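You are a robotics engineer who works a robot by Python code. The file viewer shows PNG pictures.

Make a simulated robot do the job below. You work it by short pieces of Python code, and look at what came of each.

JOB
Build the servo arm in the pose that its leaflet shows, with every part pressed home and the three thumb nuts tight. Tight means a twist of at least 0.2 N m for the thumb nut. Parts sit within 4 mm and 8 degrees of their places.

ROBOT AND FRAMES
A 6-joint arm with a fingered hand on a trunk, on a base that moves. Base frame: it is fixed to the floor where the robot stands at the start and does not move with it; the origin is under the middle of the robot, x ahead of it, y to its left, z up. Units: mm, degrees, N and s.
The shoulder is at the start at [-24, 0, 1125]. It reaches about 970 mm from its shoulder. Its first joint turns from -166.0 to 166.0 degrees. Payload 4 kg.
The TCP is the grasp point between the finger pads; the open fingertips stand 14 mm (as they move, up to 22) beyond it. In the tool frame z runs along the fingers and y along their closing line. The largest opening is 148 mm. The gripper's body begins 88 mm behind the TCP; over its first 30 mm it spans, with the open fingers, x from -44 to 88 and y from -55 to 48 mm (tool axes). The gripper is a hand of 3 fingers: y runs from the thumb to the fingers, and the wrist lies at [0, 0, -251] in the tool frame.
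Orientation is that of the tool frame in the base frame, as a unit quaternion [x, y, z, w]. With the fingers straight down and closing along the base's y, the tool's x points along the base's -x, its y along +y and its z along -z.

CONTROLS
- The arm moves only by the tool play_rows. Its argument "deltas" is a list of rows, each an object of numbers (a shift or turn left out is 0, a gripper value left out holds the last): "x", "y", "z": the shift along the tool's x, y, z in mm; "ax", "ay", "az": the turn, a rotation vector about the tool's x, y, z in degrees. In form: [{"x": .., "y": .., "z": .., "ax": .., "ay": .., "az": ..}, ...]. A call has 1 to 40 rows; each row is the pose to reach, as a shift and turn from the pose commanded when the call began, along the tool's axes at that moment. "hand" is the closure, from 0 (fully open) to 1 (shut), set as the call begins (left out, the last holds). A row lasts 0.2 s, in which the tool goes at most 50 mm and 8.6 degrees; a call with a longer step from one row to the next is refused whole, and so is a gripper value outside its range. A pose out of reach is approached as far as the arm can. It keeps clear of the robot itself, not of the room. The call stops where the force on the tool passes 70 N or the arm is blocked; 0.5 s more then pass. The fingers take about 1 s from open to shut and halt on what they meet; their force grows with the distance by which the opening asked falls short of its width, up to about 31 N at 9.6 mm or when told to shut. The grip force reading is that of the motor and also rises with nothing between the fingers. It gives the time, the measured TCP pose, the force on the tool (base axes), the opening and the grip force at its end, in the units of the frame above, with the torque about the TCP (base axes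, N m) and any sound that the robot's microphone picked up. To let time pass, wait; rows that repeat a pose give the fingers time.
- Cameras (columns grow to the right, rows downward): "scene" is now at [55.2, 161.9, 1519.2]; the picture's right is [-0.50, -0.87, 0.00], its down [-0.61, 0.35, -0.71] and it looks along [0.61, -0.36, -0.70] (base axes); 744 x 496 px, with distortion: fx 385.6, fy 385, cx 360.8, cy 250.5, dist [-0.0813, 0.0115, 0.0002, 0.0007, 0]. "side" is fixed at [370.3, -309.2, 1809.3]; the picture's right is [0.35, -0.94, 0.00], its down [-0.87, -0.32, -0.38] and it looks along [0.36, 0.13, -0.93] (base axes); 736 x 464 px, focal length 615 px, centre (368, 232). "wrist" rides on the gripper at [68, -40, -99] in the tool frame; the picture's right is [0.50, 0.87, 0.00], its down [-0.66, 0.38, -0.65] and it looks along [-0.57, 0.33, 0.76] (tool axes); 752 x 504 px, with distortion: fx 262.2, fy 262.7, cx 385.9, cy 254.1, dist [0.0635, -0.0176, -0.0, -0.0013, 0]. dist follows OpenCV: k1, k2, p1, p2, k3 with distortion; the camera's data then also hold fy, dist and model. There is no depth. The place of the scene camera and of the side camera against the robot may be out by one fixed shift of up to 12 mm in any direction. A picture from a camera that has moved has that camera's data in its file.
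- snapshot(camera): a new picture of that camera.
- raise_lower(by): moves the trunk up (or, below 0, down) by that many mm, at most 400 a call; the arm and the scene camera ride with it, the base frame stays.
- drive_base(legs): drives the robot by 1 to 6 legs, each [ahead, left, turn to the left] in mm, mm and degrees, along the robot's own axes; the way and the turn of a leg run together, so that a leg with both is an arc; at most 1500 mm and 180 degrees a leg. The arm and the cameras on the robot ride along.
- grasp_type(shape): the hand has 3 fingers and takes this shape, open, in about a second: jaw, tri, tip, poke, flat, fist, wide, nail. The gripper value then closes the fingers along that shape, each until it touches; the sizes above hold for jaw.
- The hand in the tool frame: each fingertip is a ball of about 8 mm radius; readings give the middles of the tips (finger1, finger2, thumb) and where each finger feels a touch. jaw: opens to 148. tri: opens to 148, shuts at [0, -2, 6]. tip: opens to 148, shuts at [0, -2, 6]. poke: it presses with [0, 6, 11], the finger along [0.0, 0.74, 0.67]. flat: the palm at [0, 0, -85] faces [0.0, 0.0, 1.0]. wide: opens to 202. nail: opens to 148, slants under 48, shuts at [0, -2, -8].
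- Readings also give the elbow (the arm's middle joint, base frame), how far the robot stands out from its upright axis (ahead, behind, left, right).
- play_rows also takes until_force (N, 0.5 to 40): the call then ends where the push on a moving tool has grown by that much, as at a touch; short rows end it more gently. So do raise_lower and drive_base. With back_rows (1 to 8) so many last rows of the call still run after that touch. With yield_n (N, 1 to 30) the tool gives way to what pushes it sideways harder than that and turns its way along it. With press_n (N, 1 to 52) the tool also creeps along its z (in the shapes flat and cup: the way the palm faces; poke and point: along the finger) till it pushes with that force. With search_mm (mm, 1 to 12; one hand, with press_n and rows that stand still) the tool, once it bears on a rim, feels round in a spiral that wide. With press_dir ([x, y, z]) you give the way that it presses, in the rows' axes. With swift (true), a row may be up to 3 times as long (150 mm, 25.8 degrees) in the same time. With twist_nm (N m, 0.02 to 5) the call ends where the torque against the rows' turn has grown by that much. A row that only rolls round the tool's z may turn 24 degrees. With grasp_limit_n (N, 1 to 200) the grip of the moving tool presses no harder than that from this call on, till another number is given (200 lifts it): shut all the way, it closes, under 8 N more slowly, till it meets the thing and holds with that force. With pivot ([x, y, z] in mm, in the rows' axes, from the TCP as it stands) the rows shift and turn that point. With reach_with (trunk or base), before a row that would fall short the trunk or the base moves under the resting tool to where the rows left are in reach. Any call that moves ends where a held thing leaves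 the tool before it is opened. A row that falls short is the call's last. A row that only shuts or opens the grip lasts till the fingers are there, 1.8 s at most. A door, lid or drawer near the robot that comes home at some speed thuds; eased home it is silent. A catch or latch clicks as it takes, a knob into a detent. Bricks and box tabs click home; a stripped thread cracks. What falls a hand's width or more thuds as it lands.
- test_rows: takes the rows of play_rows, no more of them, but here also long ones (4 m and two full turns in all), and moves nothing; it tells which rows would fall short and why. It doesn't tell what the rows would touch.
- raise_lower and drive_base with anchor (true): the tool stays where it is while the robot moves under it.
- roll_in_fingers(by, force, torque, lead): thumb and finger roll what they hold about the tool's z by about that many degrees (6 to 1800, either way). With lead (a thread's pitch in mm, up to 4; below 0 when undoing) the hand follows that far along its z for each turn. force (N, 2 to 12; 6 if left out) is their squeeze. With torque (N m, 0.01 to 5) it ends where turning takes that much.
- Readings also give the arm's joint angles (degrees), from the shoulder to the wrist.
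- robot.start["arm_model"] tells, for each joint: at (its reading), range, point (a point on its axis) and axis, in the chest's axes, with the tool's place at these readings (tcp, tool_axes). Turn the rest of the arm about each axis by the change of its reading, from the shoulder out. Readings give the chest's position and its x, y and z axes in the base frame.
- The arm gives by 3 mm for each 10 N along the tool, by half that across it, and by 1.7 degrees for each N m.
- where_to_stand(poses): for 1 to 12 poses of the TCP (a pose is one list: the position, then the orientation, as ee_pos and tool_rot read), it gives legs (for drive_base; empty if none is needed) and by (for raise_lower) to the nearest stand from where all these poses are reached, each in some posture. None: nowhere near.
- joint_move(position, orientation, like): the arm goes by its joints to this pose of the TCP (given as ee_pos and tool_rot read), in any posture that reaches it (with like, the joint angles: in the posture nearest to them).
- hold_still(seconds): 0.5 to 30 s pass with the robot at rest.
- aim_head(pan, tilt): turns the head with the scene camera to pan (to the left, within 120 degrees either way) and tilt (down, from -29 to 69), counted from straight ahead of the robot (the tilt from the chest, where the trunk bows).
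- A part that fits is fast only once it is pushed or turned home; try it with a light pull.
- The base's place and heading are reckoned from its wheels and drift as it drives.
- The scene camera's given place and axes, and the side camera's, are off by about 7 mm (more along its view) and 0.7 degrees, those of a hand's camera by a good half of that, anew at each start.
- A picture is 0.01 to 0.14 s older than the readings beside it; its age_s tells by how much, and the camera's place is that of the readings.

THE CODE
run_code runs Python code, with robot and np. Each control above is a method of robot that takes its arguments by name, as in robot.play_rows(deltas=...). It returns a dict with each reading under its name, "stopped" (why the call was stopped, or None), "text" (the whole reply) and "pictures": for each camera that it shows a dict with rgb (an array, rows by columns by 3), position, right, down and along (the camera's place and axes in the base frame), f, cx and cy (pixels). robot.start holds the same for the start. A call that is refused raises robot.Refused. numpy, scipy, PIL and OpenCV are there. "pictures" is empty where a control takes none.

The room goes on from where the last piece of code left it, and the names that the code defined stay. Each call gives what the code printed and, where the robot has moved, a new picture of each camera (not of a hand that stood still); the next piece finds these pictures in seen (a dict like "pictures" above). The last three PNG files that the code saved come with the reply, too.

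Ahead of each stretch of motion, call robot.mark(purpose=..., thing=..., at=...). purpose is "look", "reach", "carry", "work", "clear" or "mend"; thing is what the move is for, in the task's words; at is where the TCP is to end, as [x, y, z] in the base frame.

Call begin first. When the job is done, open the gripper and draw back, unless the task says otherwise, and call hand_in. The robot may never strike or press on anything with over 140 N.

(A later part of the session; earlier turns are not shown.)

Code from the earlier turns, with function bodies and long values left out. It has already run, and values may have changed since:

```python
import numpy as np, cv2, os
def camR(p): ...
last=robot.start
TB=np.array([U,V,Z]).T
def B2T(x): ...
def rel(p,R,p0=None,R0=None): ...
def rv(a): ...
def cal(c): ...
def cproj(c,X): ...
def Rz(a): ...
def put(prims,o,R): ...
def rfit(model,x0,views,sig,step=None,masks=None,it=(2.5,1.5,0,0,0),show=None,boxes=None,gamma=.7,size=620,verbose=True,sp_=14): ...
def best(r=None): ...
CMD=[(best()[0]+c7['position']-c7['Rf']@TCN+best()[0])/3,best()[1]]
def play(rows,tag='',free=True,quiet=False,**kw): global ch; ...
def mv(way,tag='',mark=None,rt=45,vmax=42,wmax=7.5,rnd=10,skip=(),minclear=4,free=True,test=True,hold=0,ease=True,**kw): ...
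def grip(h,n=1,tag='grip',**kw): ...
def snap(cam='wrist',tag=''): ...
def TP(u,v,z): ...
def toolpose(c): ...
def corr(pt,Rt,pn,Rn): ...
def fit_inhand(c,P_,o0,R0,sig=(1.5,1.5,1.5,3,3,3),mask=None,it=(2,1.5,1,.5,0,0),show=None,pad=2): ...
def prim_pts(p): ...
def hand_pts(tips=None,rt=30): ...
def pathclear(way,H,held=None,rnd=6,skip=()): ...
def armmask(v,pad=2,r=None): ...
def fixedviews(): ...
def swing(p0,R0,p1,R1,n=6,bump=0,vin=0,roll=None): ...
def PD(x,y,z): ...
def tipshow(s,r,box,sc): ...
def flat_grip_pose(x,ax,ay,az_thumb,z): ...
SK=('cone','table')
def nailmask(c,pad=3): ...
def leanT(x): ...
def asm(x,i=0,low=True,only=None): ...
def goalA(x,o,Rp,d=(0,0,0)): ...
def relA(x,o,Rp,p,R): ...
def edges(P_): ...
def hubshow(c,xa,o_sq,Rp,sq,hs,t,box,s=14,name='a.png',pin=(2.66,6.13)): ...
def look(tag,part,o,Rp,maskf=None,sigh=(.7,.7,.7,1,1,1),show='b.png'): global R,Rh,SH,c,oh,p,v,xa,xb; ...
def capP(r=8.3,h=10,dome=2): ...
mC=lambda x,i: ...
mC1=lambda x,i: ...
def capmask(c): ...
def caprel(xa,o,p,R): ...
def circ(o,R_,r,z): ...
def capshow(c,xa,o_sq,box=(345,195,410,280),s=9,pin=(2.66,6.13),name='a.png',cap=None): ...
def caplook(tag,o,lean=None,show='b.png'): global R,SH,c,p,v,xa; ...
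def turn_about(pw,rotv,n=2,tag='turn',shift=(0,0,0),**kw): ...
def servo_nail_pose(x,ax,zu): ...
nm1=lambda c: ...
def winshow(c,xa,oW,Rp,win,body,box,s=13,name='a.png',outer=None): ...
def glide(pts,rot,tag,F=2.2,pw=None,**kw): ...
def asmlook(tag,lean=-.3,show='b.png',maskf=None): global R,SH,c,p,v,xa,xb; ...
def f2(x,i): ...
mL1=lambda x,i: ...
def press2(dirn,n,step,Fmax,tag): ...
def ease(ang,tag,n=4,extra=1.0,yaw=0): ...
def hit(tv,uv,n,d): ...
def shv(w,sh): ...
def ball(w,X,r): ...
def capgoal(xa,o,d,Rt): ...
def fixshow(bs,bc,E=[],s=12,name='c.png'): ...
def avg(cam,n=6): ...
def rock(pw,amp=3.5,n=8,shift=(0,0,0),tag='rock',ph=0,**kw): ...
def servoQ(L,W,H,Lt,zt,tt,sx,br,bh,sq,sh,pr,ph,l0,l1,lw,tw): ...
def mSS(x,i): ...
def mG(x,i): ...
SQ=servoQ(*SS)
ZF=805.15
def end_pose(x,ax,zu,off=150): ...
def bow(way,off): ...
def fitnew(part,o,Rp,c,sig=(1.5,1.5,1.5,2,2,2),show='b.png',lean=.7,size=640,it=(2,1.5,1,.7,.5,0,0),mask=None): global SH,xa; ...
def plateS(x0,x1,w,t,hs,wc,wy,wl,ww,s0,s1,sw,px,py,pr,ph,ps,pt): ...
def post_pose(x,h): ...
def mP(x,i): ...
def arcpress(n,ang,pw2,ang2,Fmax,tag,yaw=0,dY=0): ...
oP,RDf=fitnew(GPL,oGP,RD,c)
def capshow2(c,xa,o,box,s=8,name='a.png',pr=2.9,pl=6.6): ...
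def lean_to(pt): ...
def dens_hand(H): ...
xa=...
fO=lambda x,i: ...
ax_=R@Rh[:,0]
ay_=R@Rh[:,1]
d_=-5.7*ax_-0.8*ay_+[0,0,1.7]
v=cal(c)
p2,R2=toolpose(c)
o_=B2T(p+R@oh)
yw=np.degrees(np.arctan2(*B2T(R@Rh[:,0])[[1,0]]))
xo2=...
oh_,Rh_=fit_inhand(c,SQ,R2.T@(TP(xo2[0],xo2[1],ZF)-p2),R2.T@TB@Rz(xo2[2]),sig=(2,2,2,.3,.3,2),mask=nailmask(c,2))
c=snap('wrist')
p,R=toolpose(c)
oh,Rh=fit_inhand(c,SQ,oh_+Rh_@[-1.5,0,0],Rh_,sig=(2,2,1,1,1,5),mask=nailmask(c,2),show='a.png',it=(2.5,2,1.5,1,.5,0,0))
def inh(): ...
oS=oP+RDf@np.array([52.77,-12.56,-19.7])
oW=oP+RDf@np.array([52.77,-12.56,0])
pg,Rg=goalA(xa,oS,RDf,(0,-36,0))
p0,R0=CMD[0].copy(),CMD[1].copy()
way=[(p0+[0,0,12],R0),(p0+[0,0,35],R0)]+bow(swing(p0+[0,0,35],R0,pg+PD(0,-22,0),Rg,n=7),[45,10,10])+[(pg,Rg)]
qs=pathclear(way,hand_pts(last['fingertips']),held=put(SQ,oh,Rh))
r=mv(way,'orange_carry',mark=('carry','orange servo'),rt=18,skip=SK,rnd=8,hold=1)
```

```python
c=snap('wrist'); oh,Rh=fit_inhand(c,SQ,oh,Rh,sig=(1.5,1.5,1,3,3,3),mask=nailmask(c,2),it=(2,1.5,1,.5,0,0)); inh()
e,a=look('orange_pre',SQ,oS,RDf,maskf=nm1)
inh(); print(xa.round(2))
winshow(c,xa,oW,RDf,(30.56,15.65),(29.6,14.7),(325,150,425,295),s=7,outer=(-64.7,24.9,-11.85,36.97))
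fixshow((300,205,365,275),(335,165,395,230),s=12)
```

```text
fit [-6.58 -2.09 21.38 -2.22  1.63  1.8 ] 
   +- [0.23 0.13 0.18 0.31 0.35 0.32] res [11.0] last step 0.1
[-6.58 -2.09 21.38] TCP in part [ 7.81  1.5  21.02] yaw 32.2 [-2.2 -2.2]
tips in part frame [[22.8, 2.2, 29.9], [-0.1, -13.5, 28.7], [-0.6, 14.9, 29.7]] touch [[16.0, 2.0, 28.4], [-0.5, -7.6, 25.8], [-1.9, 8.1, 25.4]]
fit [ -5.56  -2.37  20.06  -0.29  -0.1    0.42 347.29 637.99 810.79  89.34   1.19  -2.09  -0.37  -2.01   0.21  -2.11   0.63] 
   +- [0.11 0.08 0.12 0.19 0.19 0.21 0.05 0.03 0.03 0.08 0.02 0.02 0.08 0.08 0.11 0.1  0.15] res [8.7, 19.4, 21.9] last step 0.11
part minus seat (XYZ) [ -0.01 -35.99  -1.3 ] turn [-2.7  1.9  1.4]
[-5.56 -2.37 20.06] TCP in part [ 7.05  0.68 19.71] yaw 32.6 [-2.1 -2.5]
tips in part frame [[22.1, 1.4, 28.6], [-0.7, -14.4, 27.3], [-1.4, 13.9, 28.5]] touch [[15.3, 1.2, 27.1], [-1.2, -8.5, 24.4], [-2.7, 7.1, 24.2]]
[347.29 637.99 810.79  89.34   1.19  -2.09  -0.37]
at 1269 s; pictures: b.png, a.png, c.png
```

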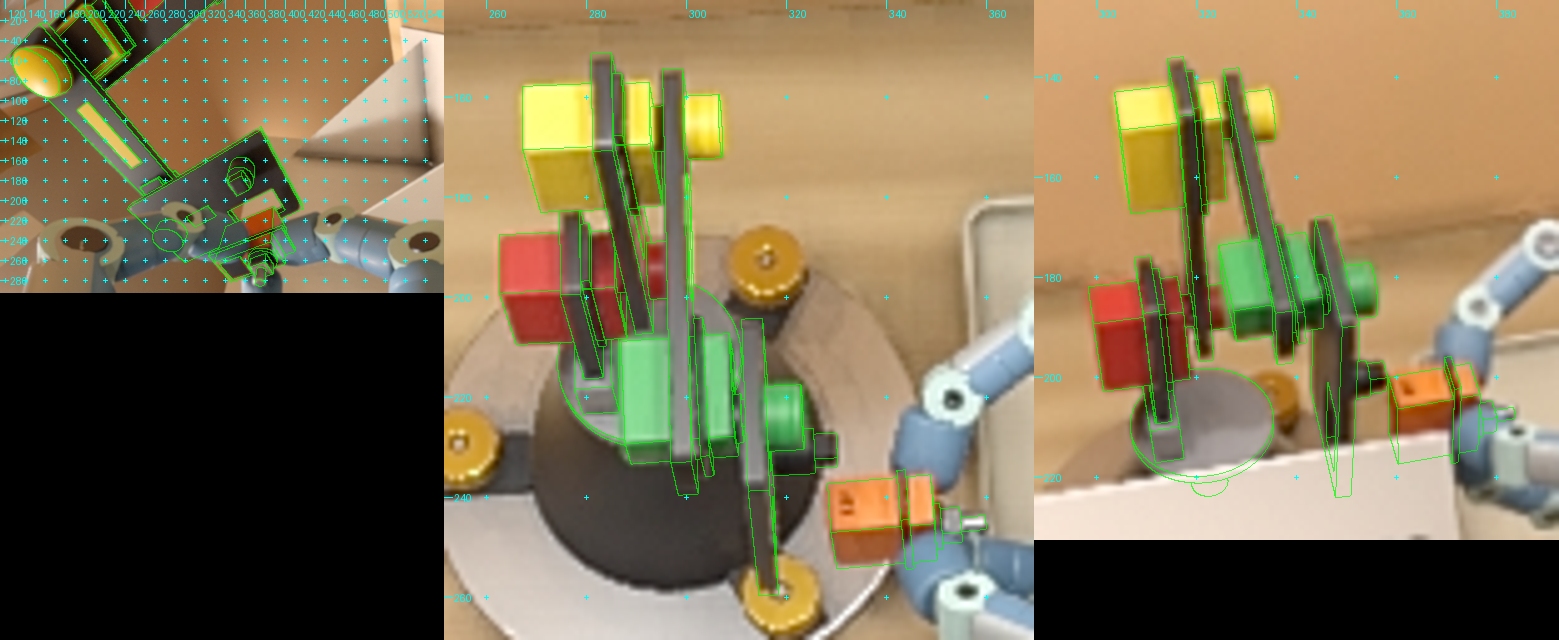

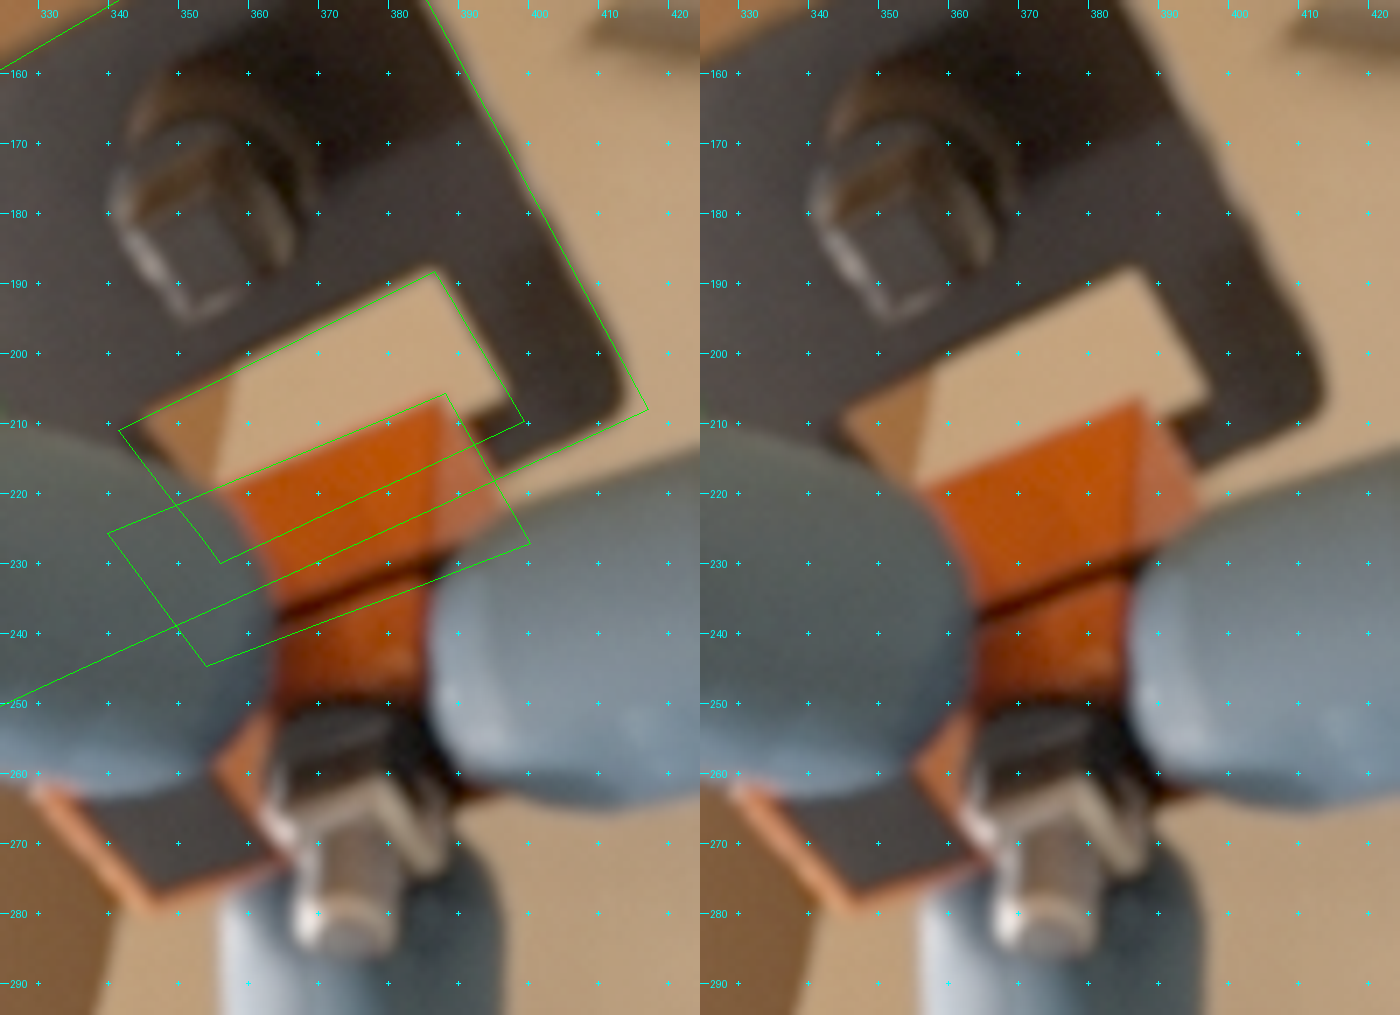

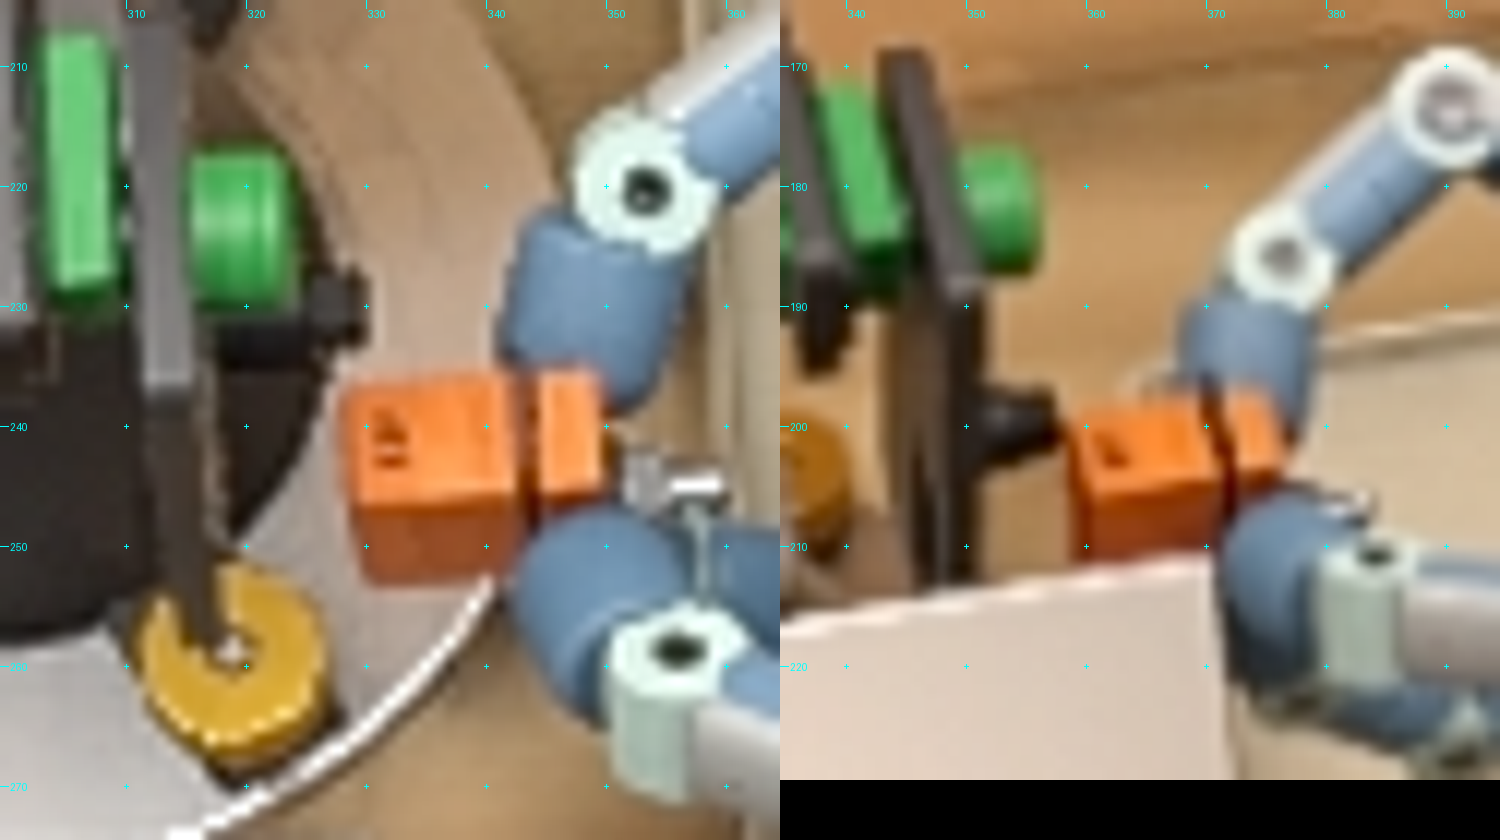

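```python
pt,Rt=goalA(xa,oS,RDf,(0,-22.0,0)); pc,Rc=corr(pt,Rt,p,R)
r=mv([(pc+PD(0,-6,0),Rc),(pc,Rc)],'orange_in',mark=('carry','orange servo'),rt=18,skip=SK,rnd=3,vmax=6,hold=1,until_force=3)
e,a=look('orange_in',SQ,oS,RDf,maskf=nm1); inh(); print(xa.round(2))
winshow(c,xa,oW,RDf,(30.56,15.65),(29.6,14.7),(335,185,415,255),s=10,outer=(-64.7,24.9,-11.85,36.97))
fixshow((295,205,350,270),(335,170,385,225),s=12)
```

```text
[orange_in] t=1270.4 T [412.   533.88 988.42] dev [-0.18 -0.23  0.08] F(T) [ 0.2 -0.3  0. ] M(T) [-0.03  0.   -0.01] open 16.5 grip 4.9 q [ 13  57  89  80 103  81]
fit [ -5.17  -2.41  19.81  -0.34   0.51   0.04 347.1  637.98 810.59  89.17   1.26  -2.1   -0.18  -1.98   0.16  -1.89   0.47] 
   +- [0.11 0.08 0.12 0.18 0.19 0.21 0.04 0.03 0.03 0.06 0.02 0.01 0.07 0.09 0.12 0.1  0.16] res [7.9, 19.4, 21.4] last step 0.08
part minus seat (XYZ) [ -0.05 -21.48  -0.05] turn [-0.9  0.1 -0.1]
[-5.17 -2.41 19.81] TCP in part [ 6.94  0.43 19.41] yaw 32.7 [-2.6 -2.8]
tips in part frame [[20.6, 2.6, 28.7], [-0.8, -14.7, 27.1], [-1.5, 13.7, 28.3]] touch [[16.3, 0.9, 26.7], [-2.0, -8.1, 23.7], [-1.3, 7.4, 25.7]]
[347.1  637.98 810.59  89.17   1.26  -2.1   -0.18]
at 1270 s; pictures: scene, wrist, side, b.png, a.png, c.png
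```

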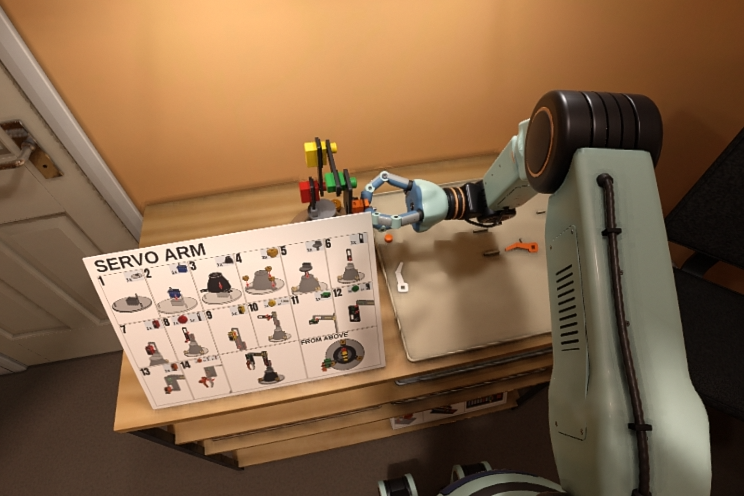

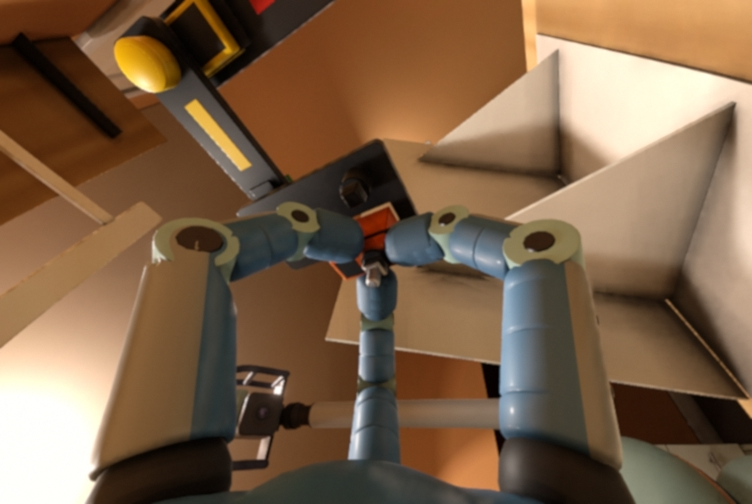

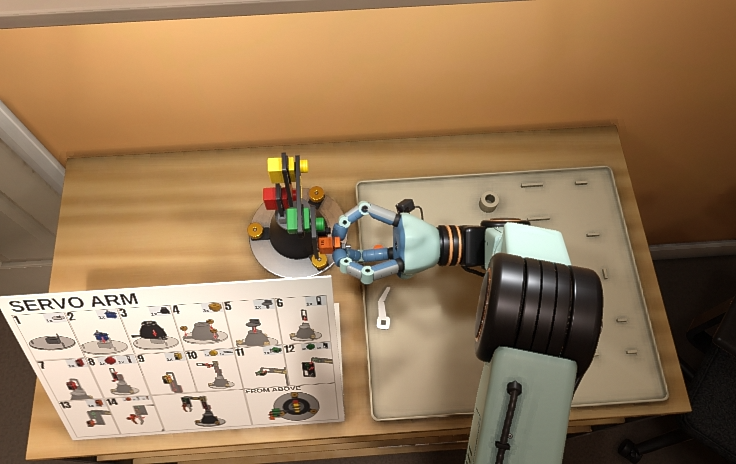

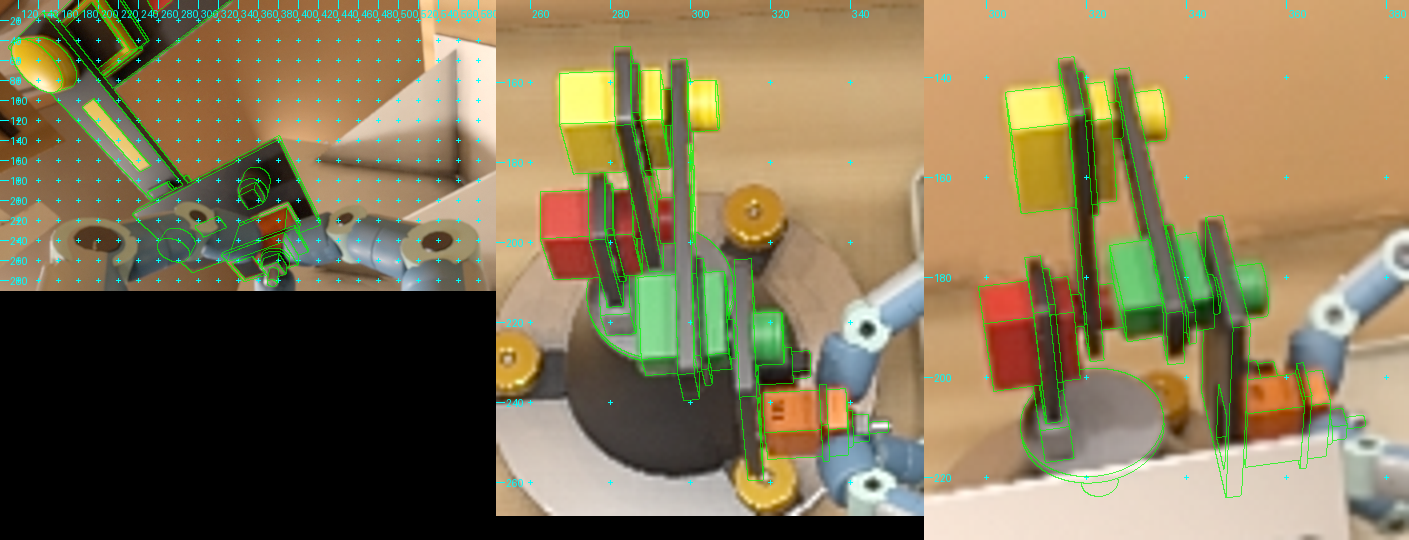

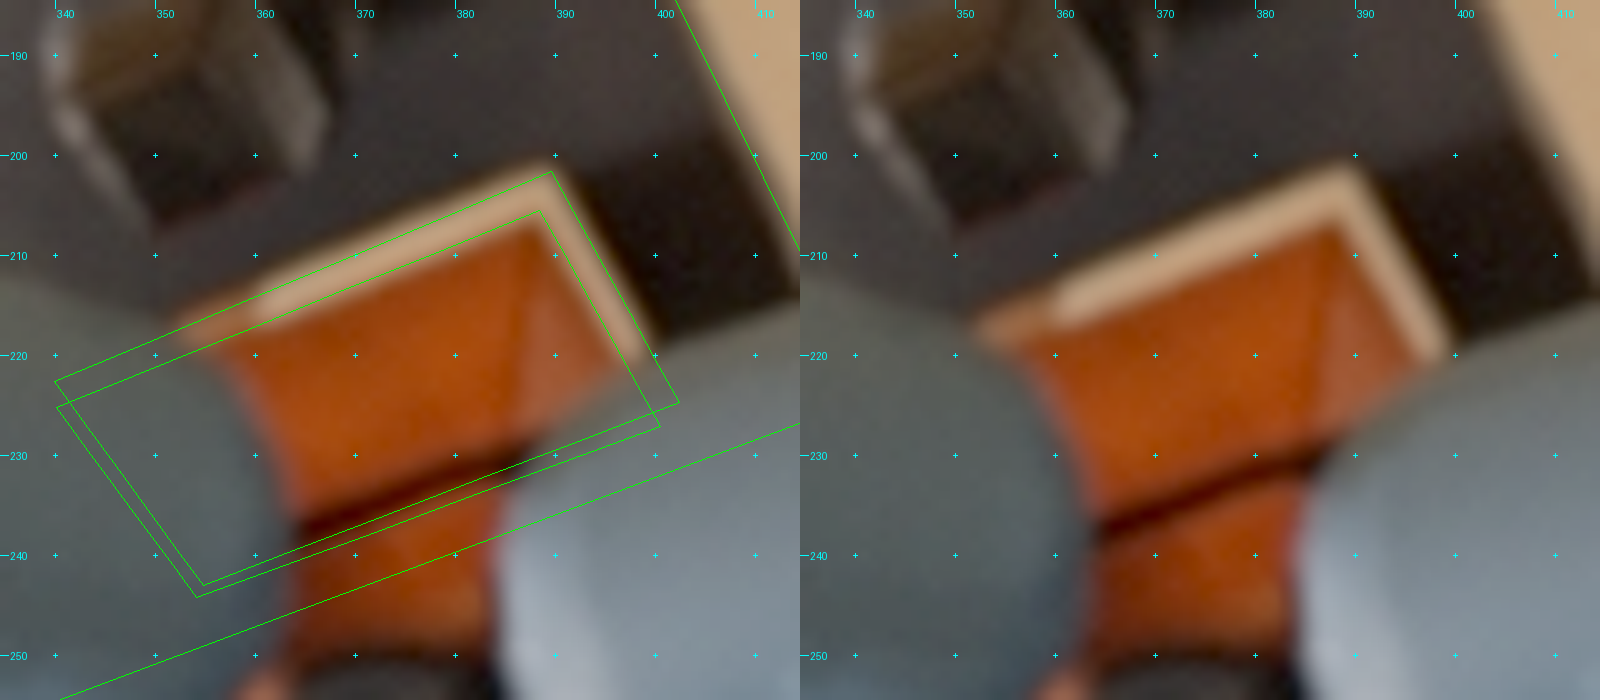

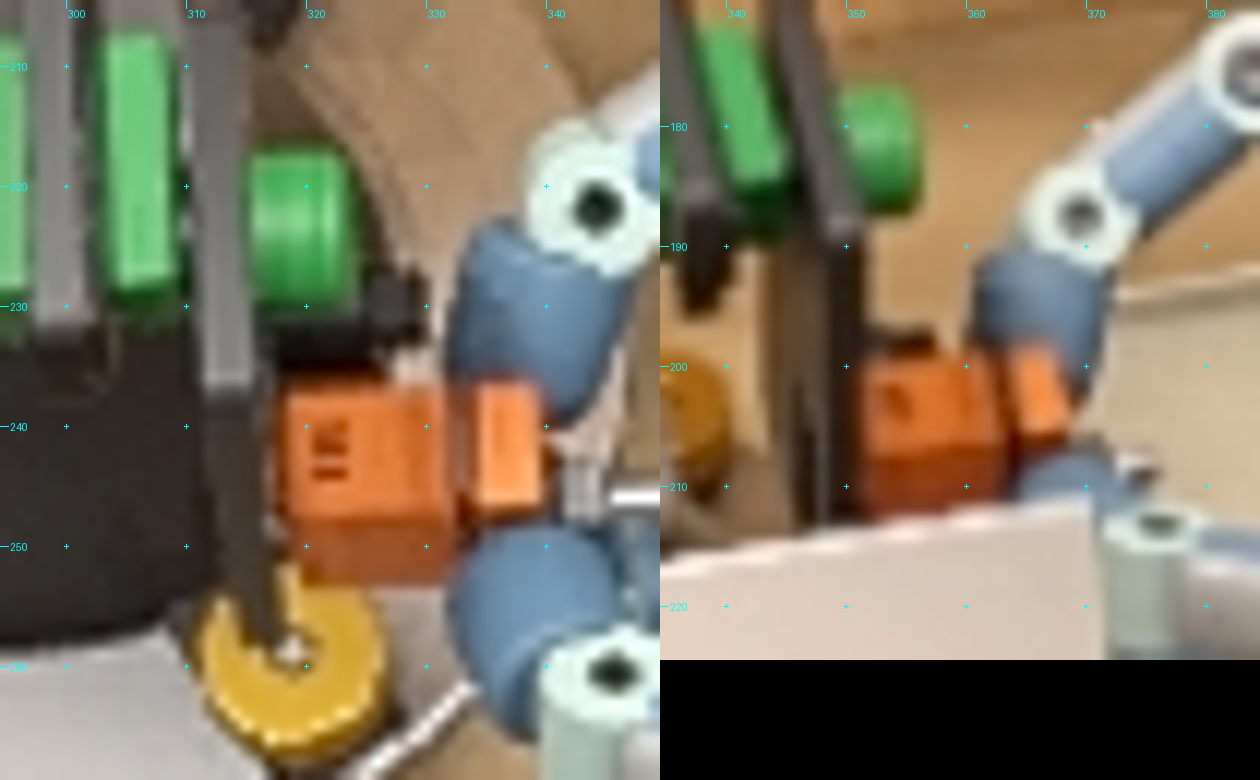

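```python
xa0=xa.copy()
r=glide([(.1,1.2,-.1),(.2,2.5,-.15),(.2,4,-.15),(.2,6,-.1)],(.9,0,0),'orange_in2',F=2.2,pw=p+R@oh)
e,a=look('orange_in2',SQ,oS,RDf,maskf=nm1); inh(); print(xa.round(2))
winshow(c,xa,oW,RDf,(30.56,15.65),(29.6,14.7),(335,185,415,255),s=10,outer=(-64.7,24.9,-11.85,36.97))
```

```text
[orange_in2] t=1271.6 T [405.65 534.1  988.6 ] dev [-0.36 -0.22  0.64] F(T) [ 1.1 -0.9  0.6] M(T) [ 0.03  0.01 -0.03] open 16.5 grip 4.9 q [ 12  57  89  81 104  81]
   went (plate XYZ) [0.1 6.4 0.2] [[12.2, 5.1, -10.1], [-15.0, 8.2, -7.4], [-0.3, -16.1, -8.1]] [[6.7, 3.4, -8.8], [-11.5, 1.7, -3.3], [-3.4, -10.9, -4.9]]
fit [ -4.36  -2.61  19.47   0.08   1.56  -0.23 346.84 638.57 810.62  88.77   0.52  -2.31  -0.5   -2.38   0.58  -2.37   0.85] 
   +- [0.12 0.1  0.14 0.24 0.2  0.23 0.05 0.03 0.03 0.08 0.02 0.01 0.08 0.09 0.13 0.11 0.16] res [8.2, 19.9, 21.9] last step 0.11
part minus seat (XYZ) [  1.38 -18.81  -0.66] turn [-0.5 -0.  -0.4]
[-4.36 -2.61 19.47] TCP in part [ 6.77  0.13 18.95] yaw 32.5 [-4.2 -2.7]
tips in part frame [[20.6, 2.4, 27.9], [-0.8, -14.9, 27.0], [-1.4, 13.5, 27.8]] touch [[15.0, 0.9, 27.1], [-1.7, -7.5, 23.0], [-1.5, 7.5, 24.6]]
[346.84 638.57 810.62  88.77   0.52  -2.31  -0.5 ]
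at 1272 s; pictures: scene, wrist, side, b.png, a.png
```

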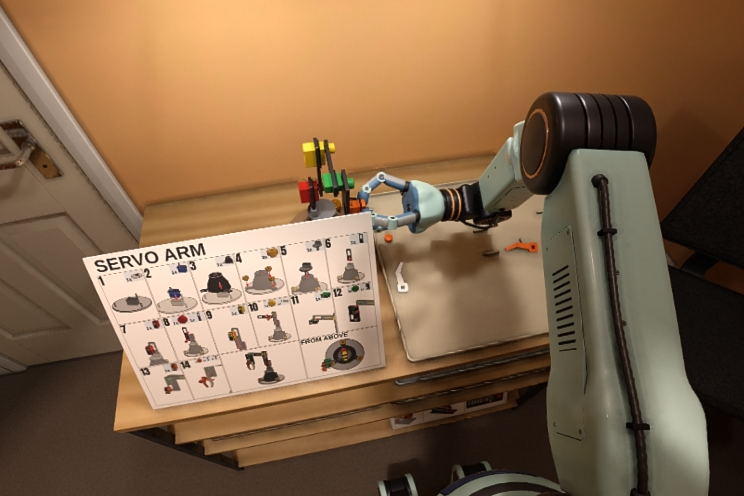

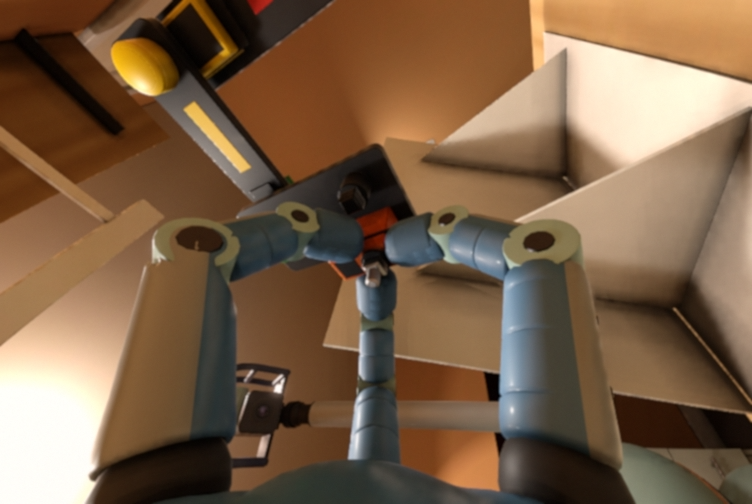

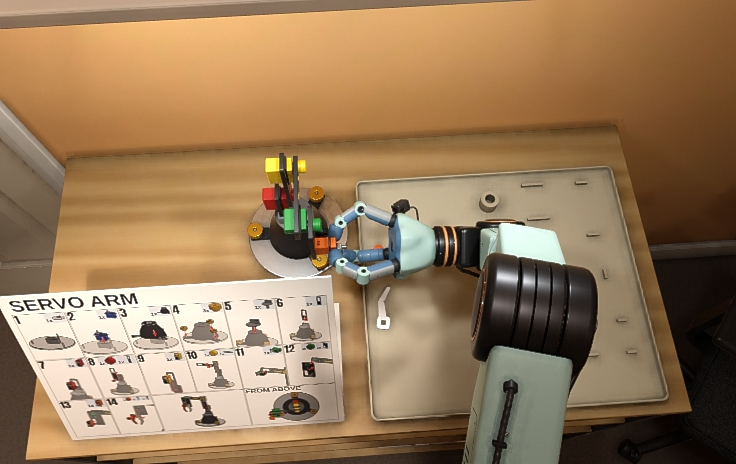

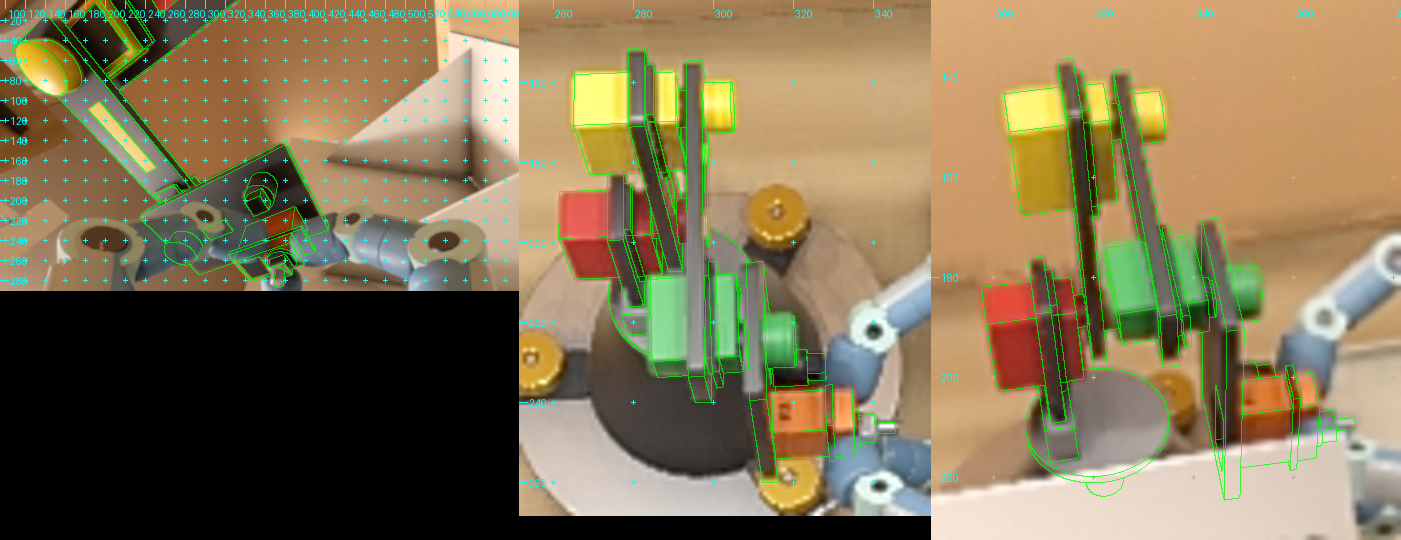

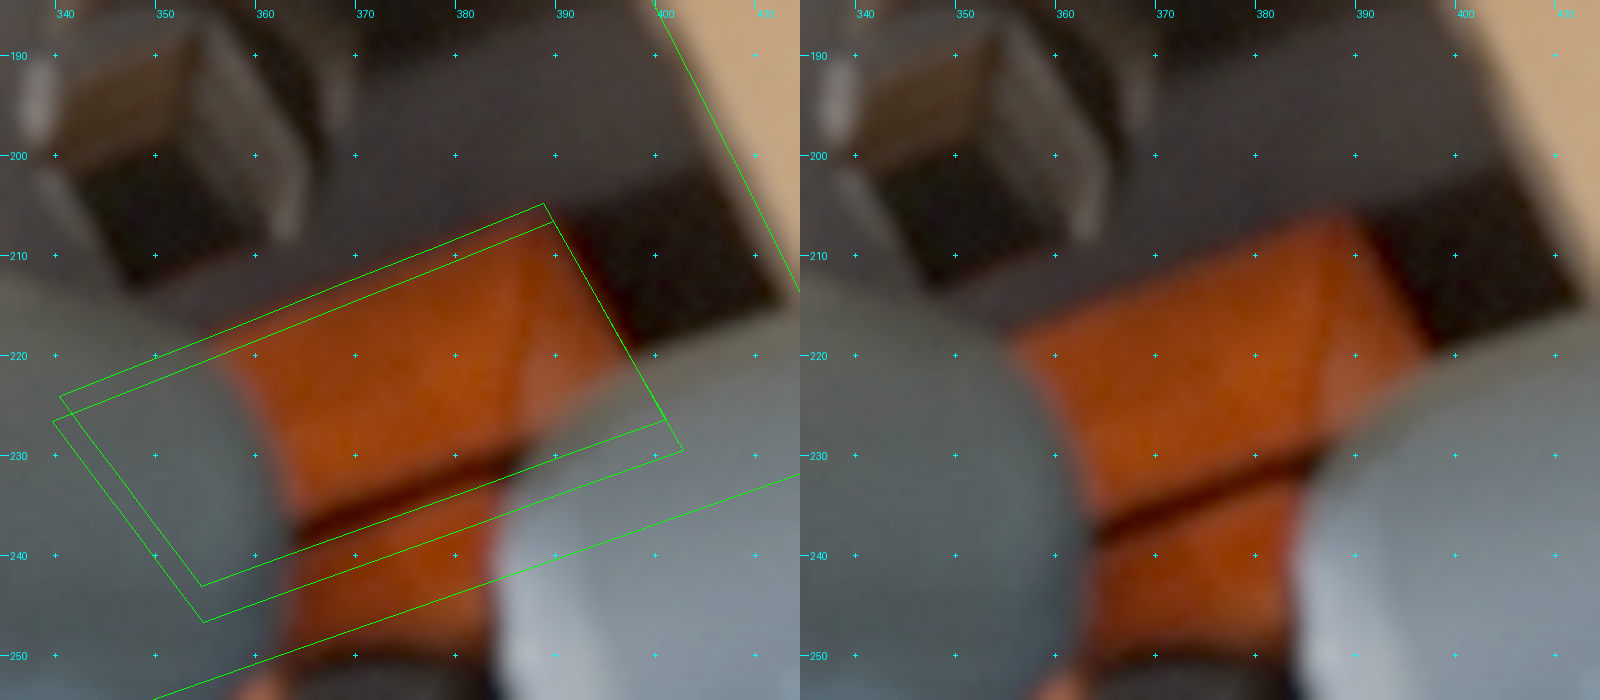

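```python
r=glide([(-.7,0.2,.4),(-1.4,0.8,.8),(-1.6,2.5,1.0),(-1.7,4.5,1.2)],(0.2,0,0),'orange_in3',F=2.2,pw=p+R@oh)
e,a=look('orange_in3',SQ,oS,RDf,maskf=nm1); inh(); print(xa.round(2))
winshow(c,xa,oW,RDf,(30.56,15.65),(29.6,14.7),(335,185,415,255),s=10,outer=(-64.7,24.9,-11.85,36.97))
```

```text
[orange_in3] t=1273.0 T [401.44 532.52 989.69] dev [-0.01 -0.2   0.59] F(T) [ 0.8 -1.4  1.3] M(T) [0.02 0.01 0.  ] open 16.9 grip 6.9 q [ 12  57  90  81 103  80]
   went (plate XYZ) [-1.7  4.2  1.1] [[12.1, 7.0, -10.8], [-15.0, 8.2, -7.4], [-0.3, -16.1, -8.1]] [[7.7, 4.2, -7.2], [-12.6, 2.2, -4.7], [-2.9, -10.4, -4.5]]
fit [ -3.56  -3.22  18.72   0.92   1.05   0.66 347.48 638.72 810.89  88.67   0.21  -2.67  -0.33  -6.05   0.94  -5.99   1.28] 
   +- [0.21 0.18 0.18 0.4  0.29 0.3  0.07 0.05 0.05 0.1  0.04 0.03 0.1  0.14 0.18 0.15 0.21] res [11.0, 24.2, 24.1] last step 0.34
part minus seat (XYZ) [  0.96 -14.96  -0.48] turn [-0.5  1.1 -1.8]
[-3.56 -3.22 18.72] TCP in part [ 6.48 -0.33 18.2 ] yaw 33.3 [-5.2 -1.9]
tips in part frame [[21.4, 0.7, 27.6], [-0.8, -15.2, 26.7], [-1.8, 13.2, 26.8]] touch [[15.9, 0.5, 24.5], [-2.4, -9.0, 24.0], [-1.2, 6.9, 23.3]]
[347.48 638.72 810.89  88.67   0.21  -2.67  -0.33]
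at 1273 s; pictures: scene, wrist, side, b.png, a.png
```

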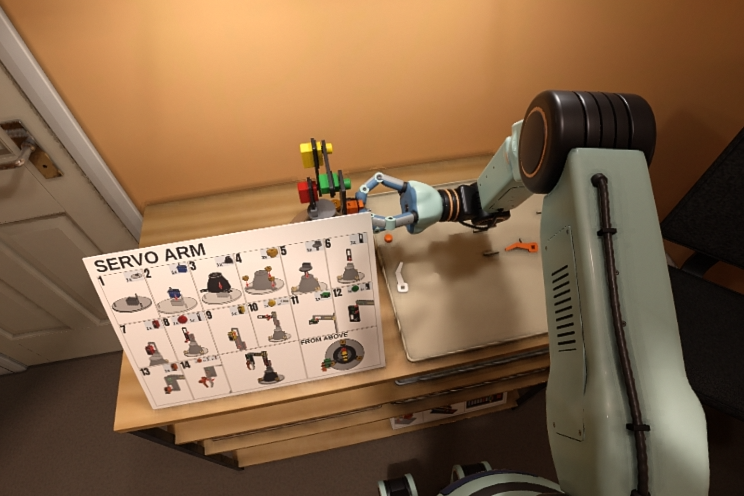

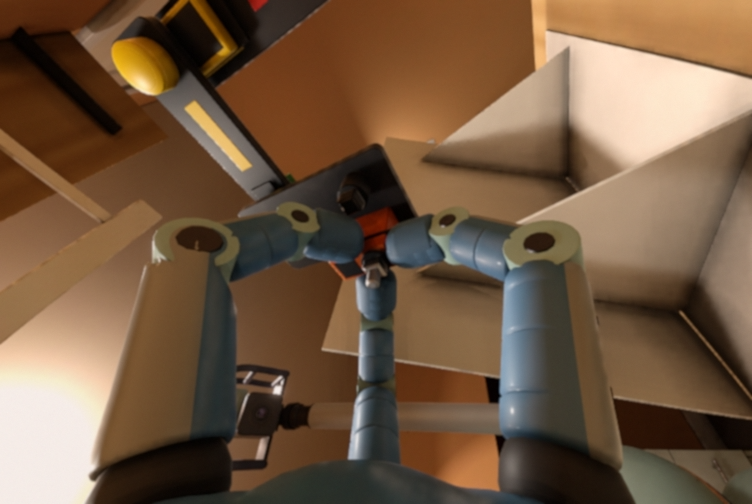

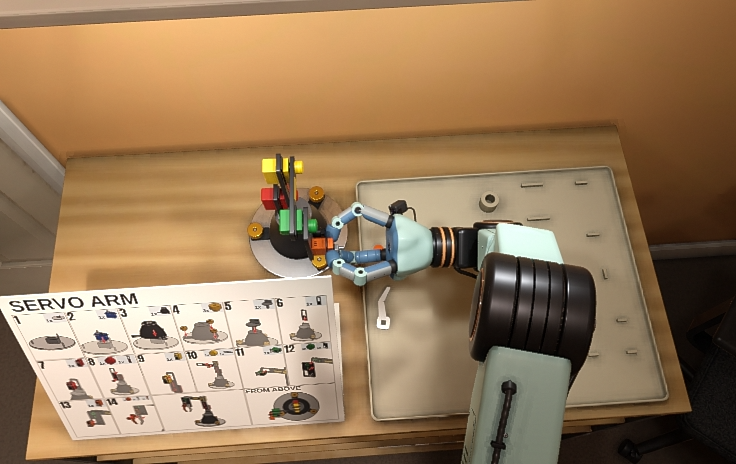

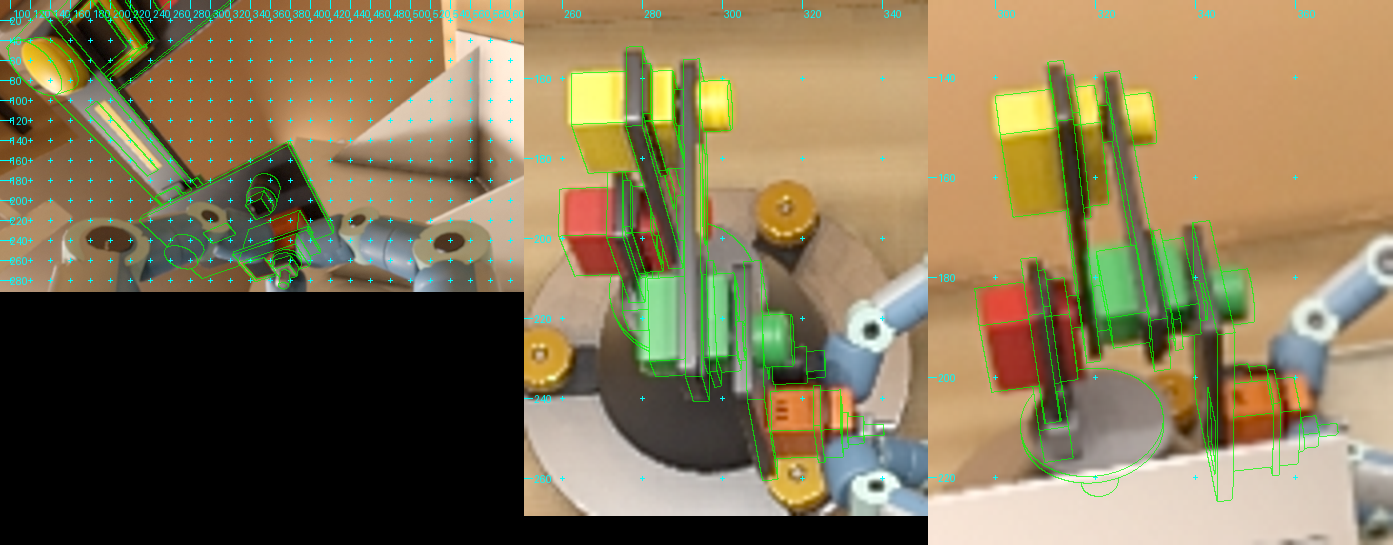

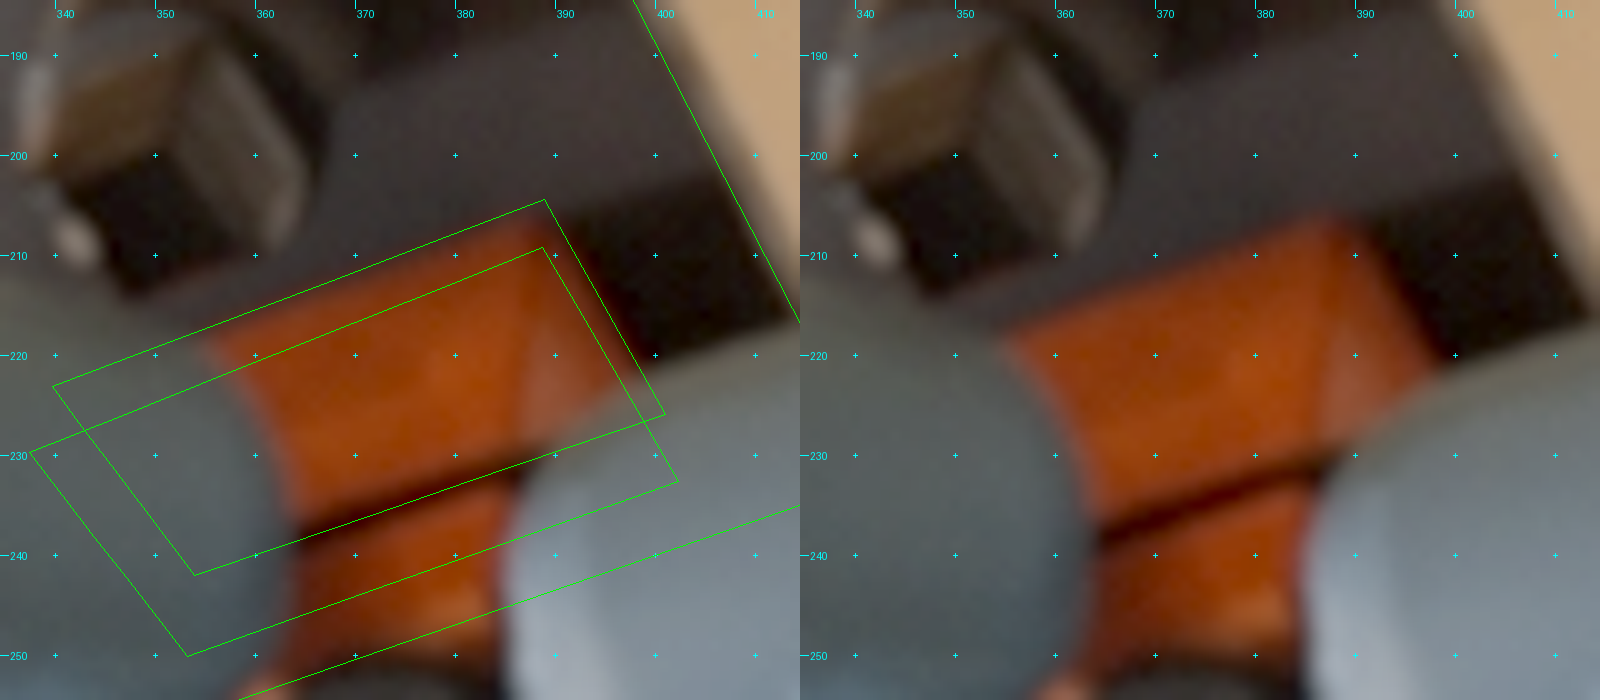

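```python
def jfit(c,part,oh0,Rh0,xa0,mask,sigh=(.4,.4,.4,1,1,1),siga=(.5,.5,.5,.15,1.5,1,1.5),ssh=.6,it=(2,1.5,1,.7,.5,0,0),show='b.png',size=600,sh0=(0,0,0,0)):
    v=cal(c); p,R=toolpose(c); sv,cv_=fixedviews(); views=[v,sv,cv_]
    def f(x,i):
        P_=asm(x[6:13],low=(i==0))
        if part is not None: P_=P_+put(part,p+R@x[:3],R@rv(x[3:6])@Rh0)
        if i: w=views[i]; P_=put(P_,w['right']*x[11+2*i]+w['down']*x[12+2*i],np.eye(3))
        return P_
    x0=np.r_[oh0,0,0,0,xa0,sh0]
    if part is None: sigh=(0,)*6
    ms=[mask,armmask(sv,1),armmask(cv_,1)]
    # the leaflet hides the lower part of the scene picture
    bx=[]
    for i,w in enumerate(views):
        X=np.concatenate([prim_pts(q) for q in f(x0,1)]); Xc=(X-w['position'])@camR(w); X=X[(Xc[:,2]>15)&(np.hypot(Xc[:,0],Xc[:,1])<1.8*Xc[:,2])]; uv=cproj(w,X); H_,W_=w['rgb'].shape[:2]
        bx.append((max(int(uv[:,0].min())-10,0),max(int(uv[:,1].min())-10,0),min(int(uv[:,0].max())+10,W_),min(int(uv[:,1].max())+10,H_)))
    x=rfit(f,x0,views,list(sigh)+list(siga)+[ssh]*4,step=[.25]*3+[.5]*3+[.25]*3+[.3]*4+[.4]*4,masks=ms,it=it,show=show,boxes=bx,size=size)
    return x[:3],rv(x[3:6])@Rh0,x[6:13],x[13:]
oh,Rh=fit_inhand(c,SQ,np.array([-5.0,-2.45,19.8]),rv([0,-1.5,0])@Rh,sig=(.3,.3,.3,1,1,1),mask=nailmask(c,2),it=(1,.5,0,0))
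XA0=np.array([347.1,638.0,810.6,89.2,1.26,-2.1,-.18]); SH0=np.array([-2,.2,-1.9,.5])
x0=XA0.copy(); x0[4]=-.6; x0[5]=-2.5; x0[6]=-2
oh,Rh,xa,SH=jfit(c,SQ,oh,Rh,x0,nm1(c),sh0=SH0); relA(xa,oS,RDf,p,R); inh()
winshow(c,xa,oW,RDf,(30.56,15.65),(29.6,14.7),(335,185,415,255),s=10,outer=(-64.7,24.9,-11.85,36.97))
fixshow((290,205,345,270),(330,170,380,225),s=12)
```

```text
fit [-4.97 -2.73 19.77 -0.22  0.1   0.42] 
   +- [0.15 0.13 0.15 0.29 0.27 0.3 ] res [8.6] last step 0.15
fit [ -4.47  -2.76  19.65  -0.09   1.21  -0.71 346.79 638.52 809.93  89.1   -1.27  -2.58  -1.68  -1.92   0.09  -2.07   0.3 ] 
   +- [0.12 0.1  0.12 0.27 0.18 0.21 0.05 0.03 0.03 0.07 0.02 0.01 0.07 0.09 0.12 0.11 0.15] res [8.0, 20.1, 22.1] last step 0.17
part minus seat (XYZ) [  1.19 -18.93  -0.54] turn [ 1.   0.7 -0.5]
[-4.47 -2.76 19.65] TCP in part [ 7.08  0.43 19.06] yaw 33.0 [-5.  -2.2]
tips in part frame [[22.0, 1.3, 28.5], [-0.3, -14.5, 27.4], [-1.1, 13.9, 27.8]] touch [[16.5, 1.2, 25.4], [-1.8, -8.2, 24.8], [-0.6, 7.7, 24.2]]
at 1273 s; pictures: b.png, a.png, c.png
```

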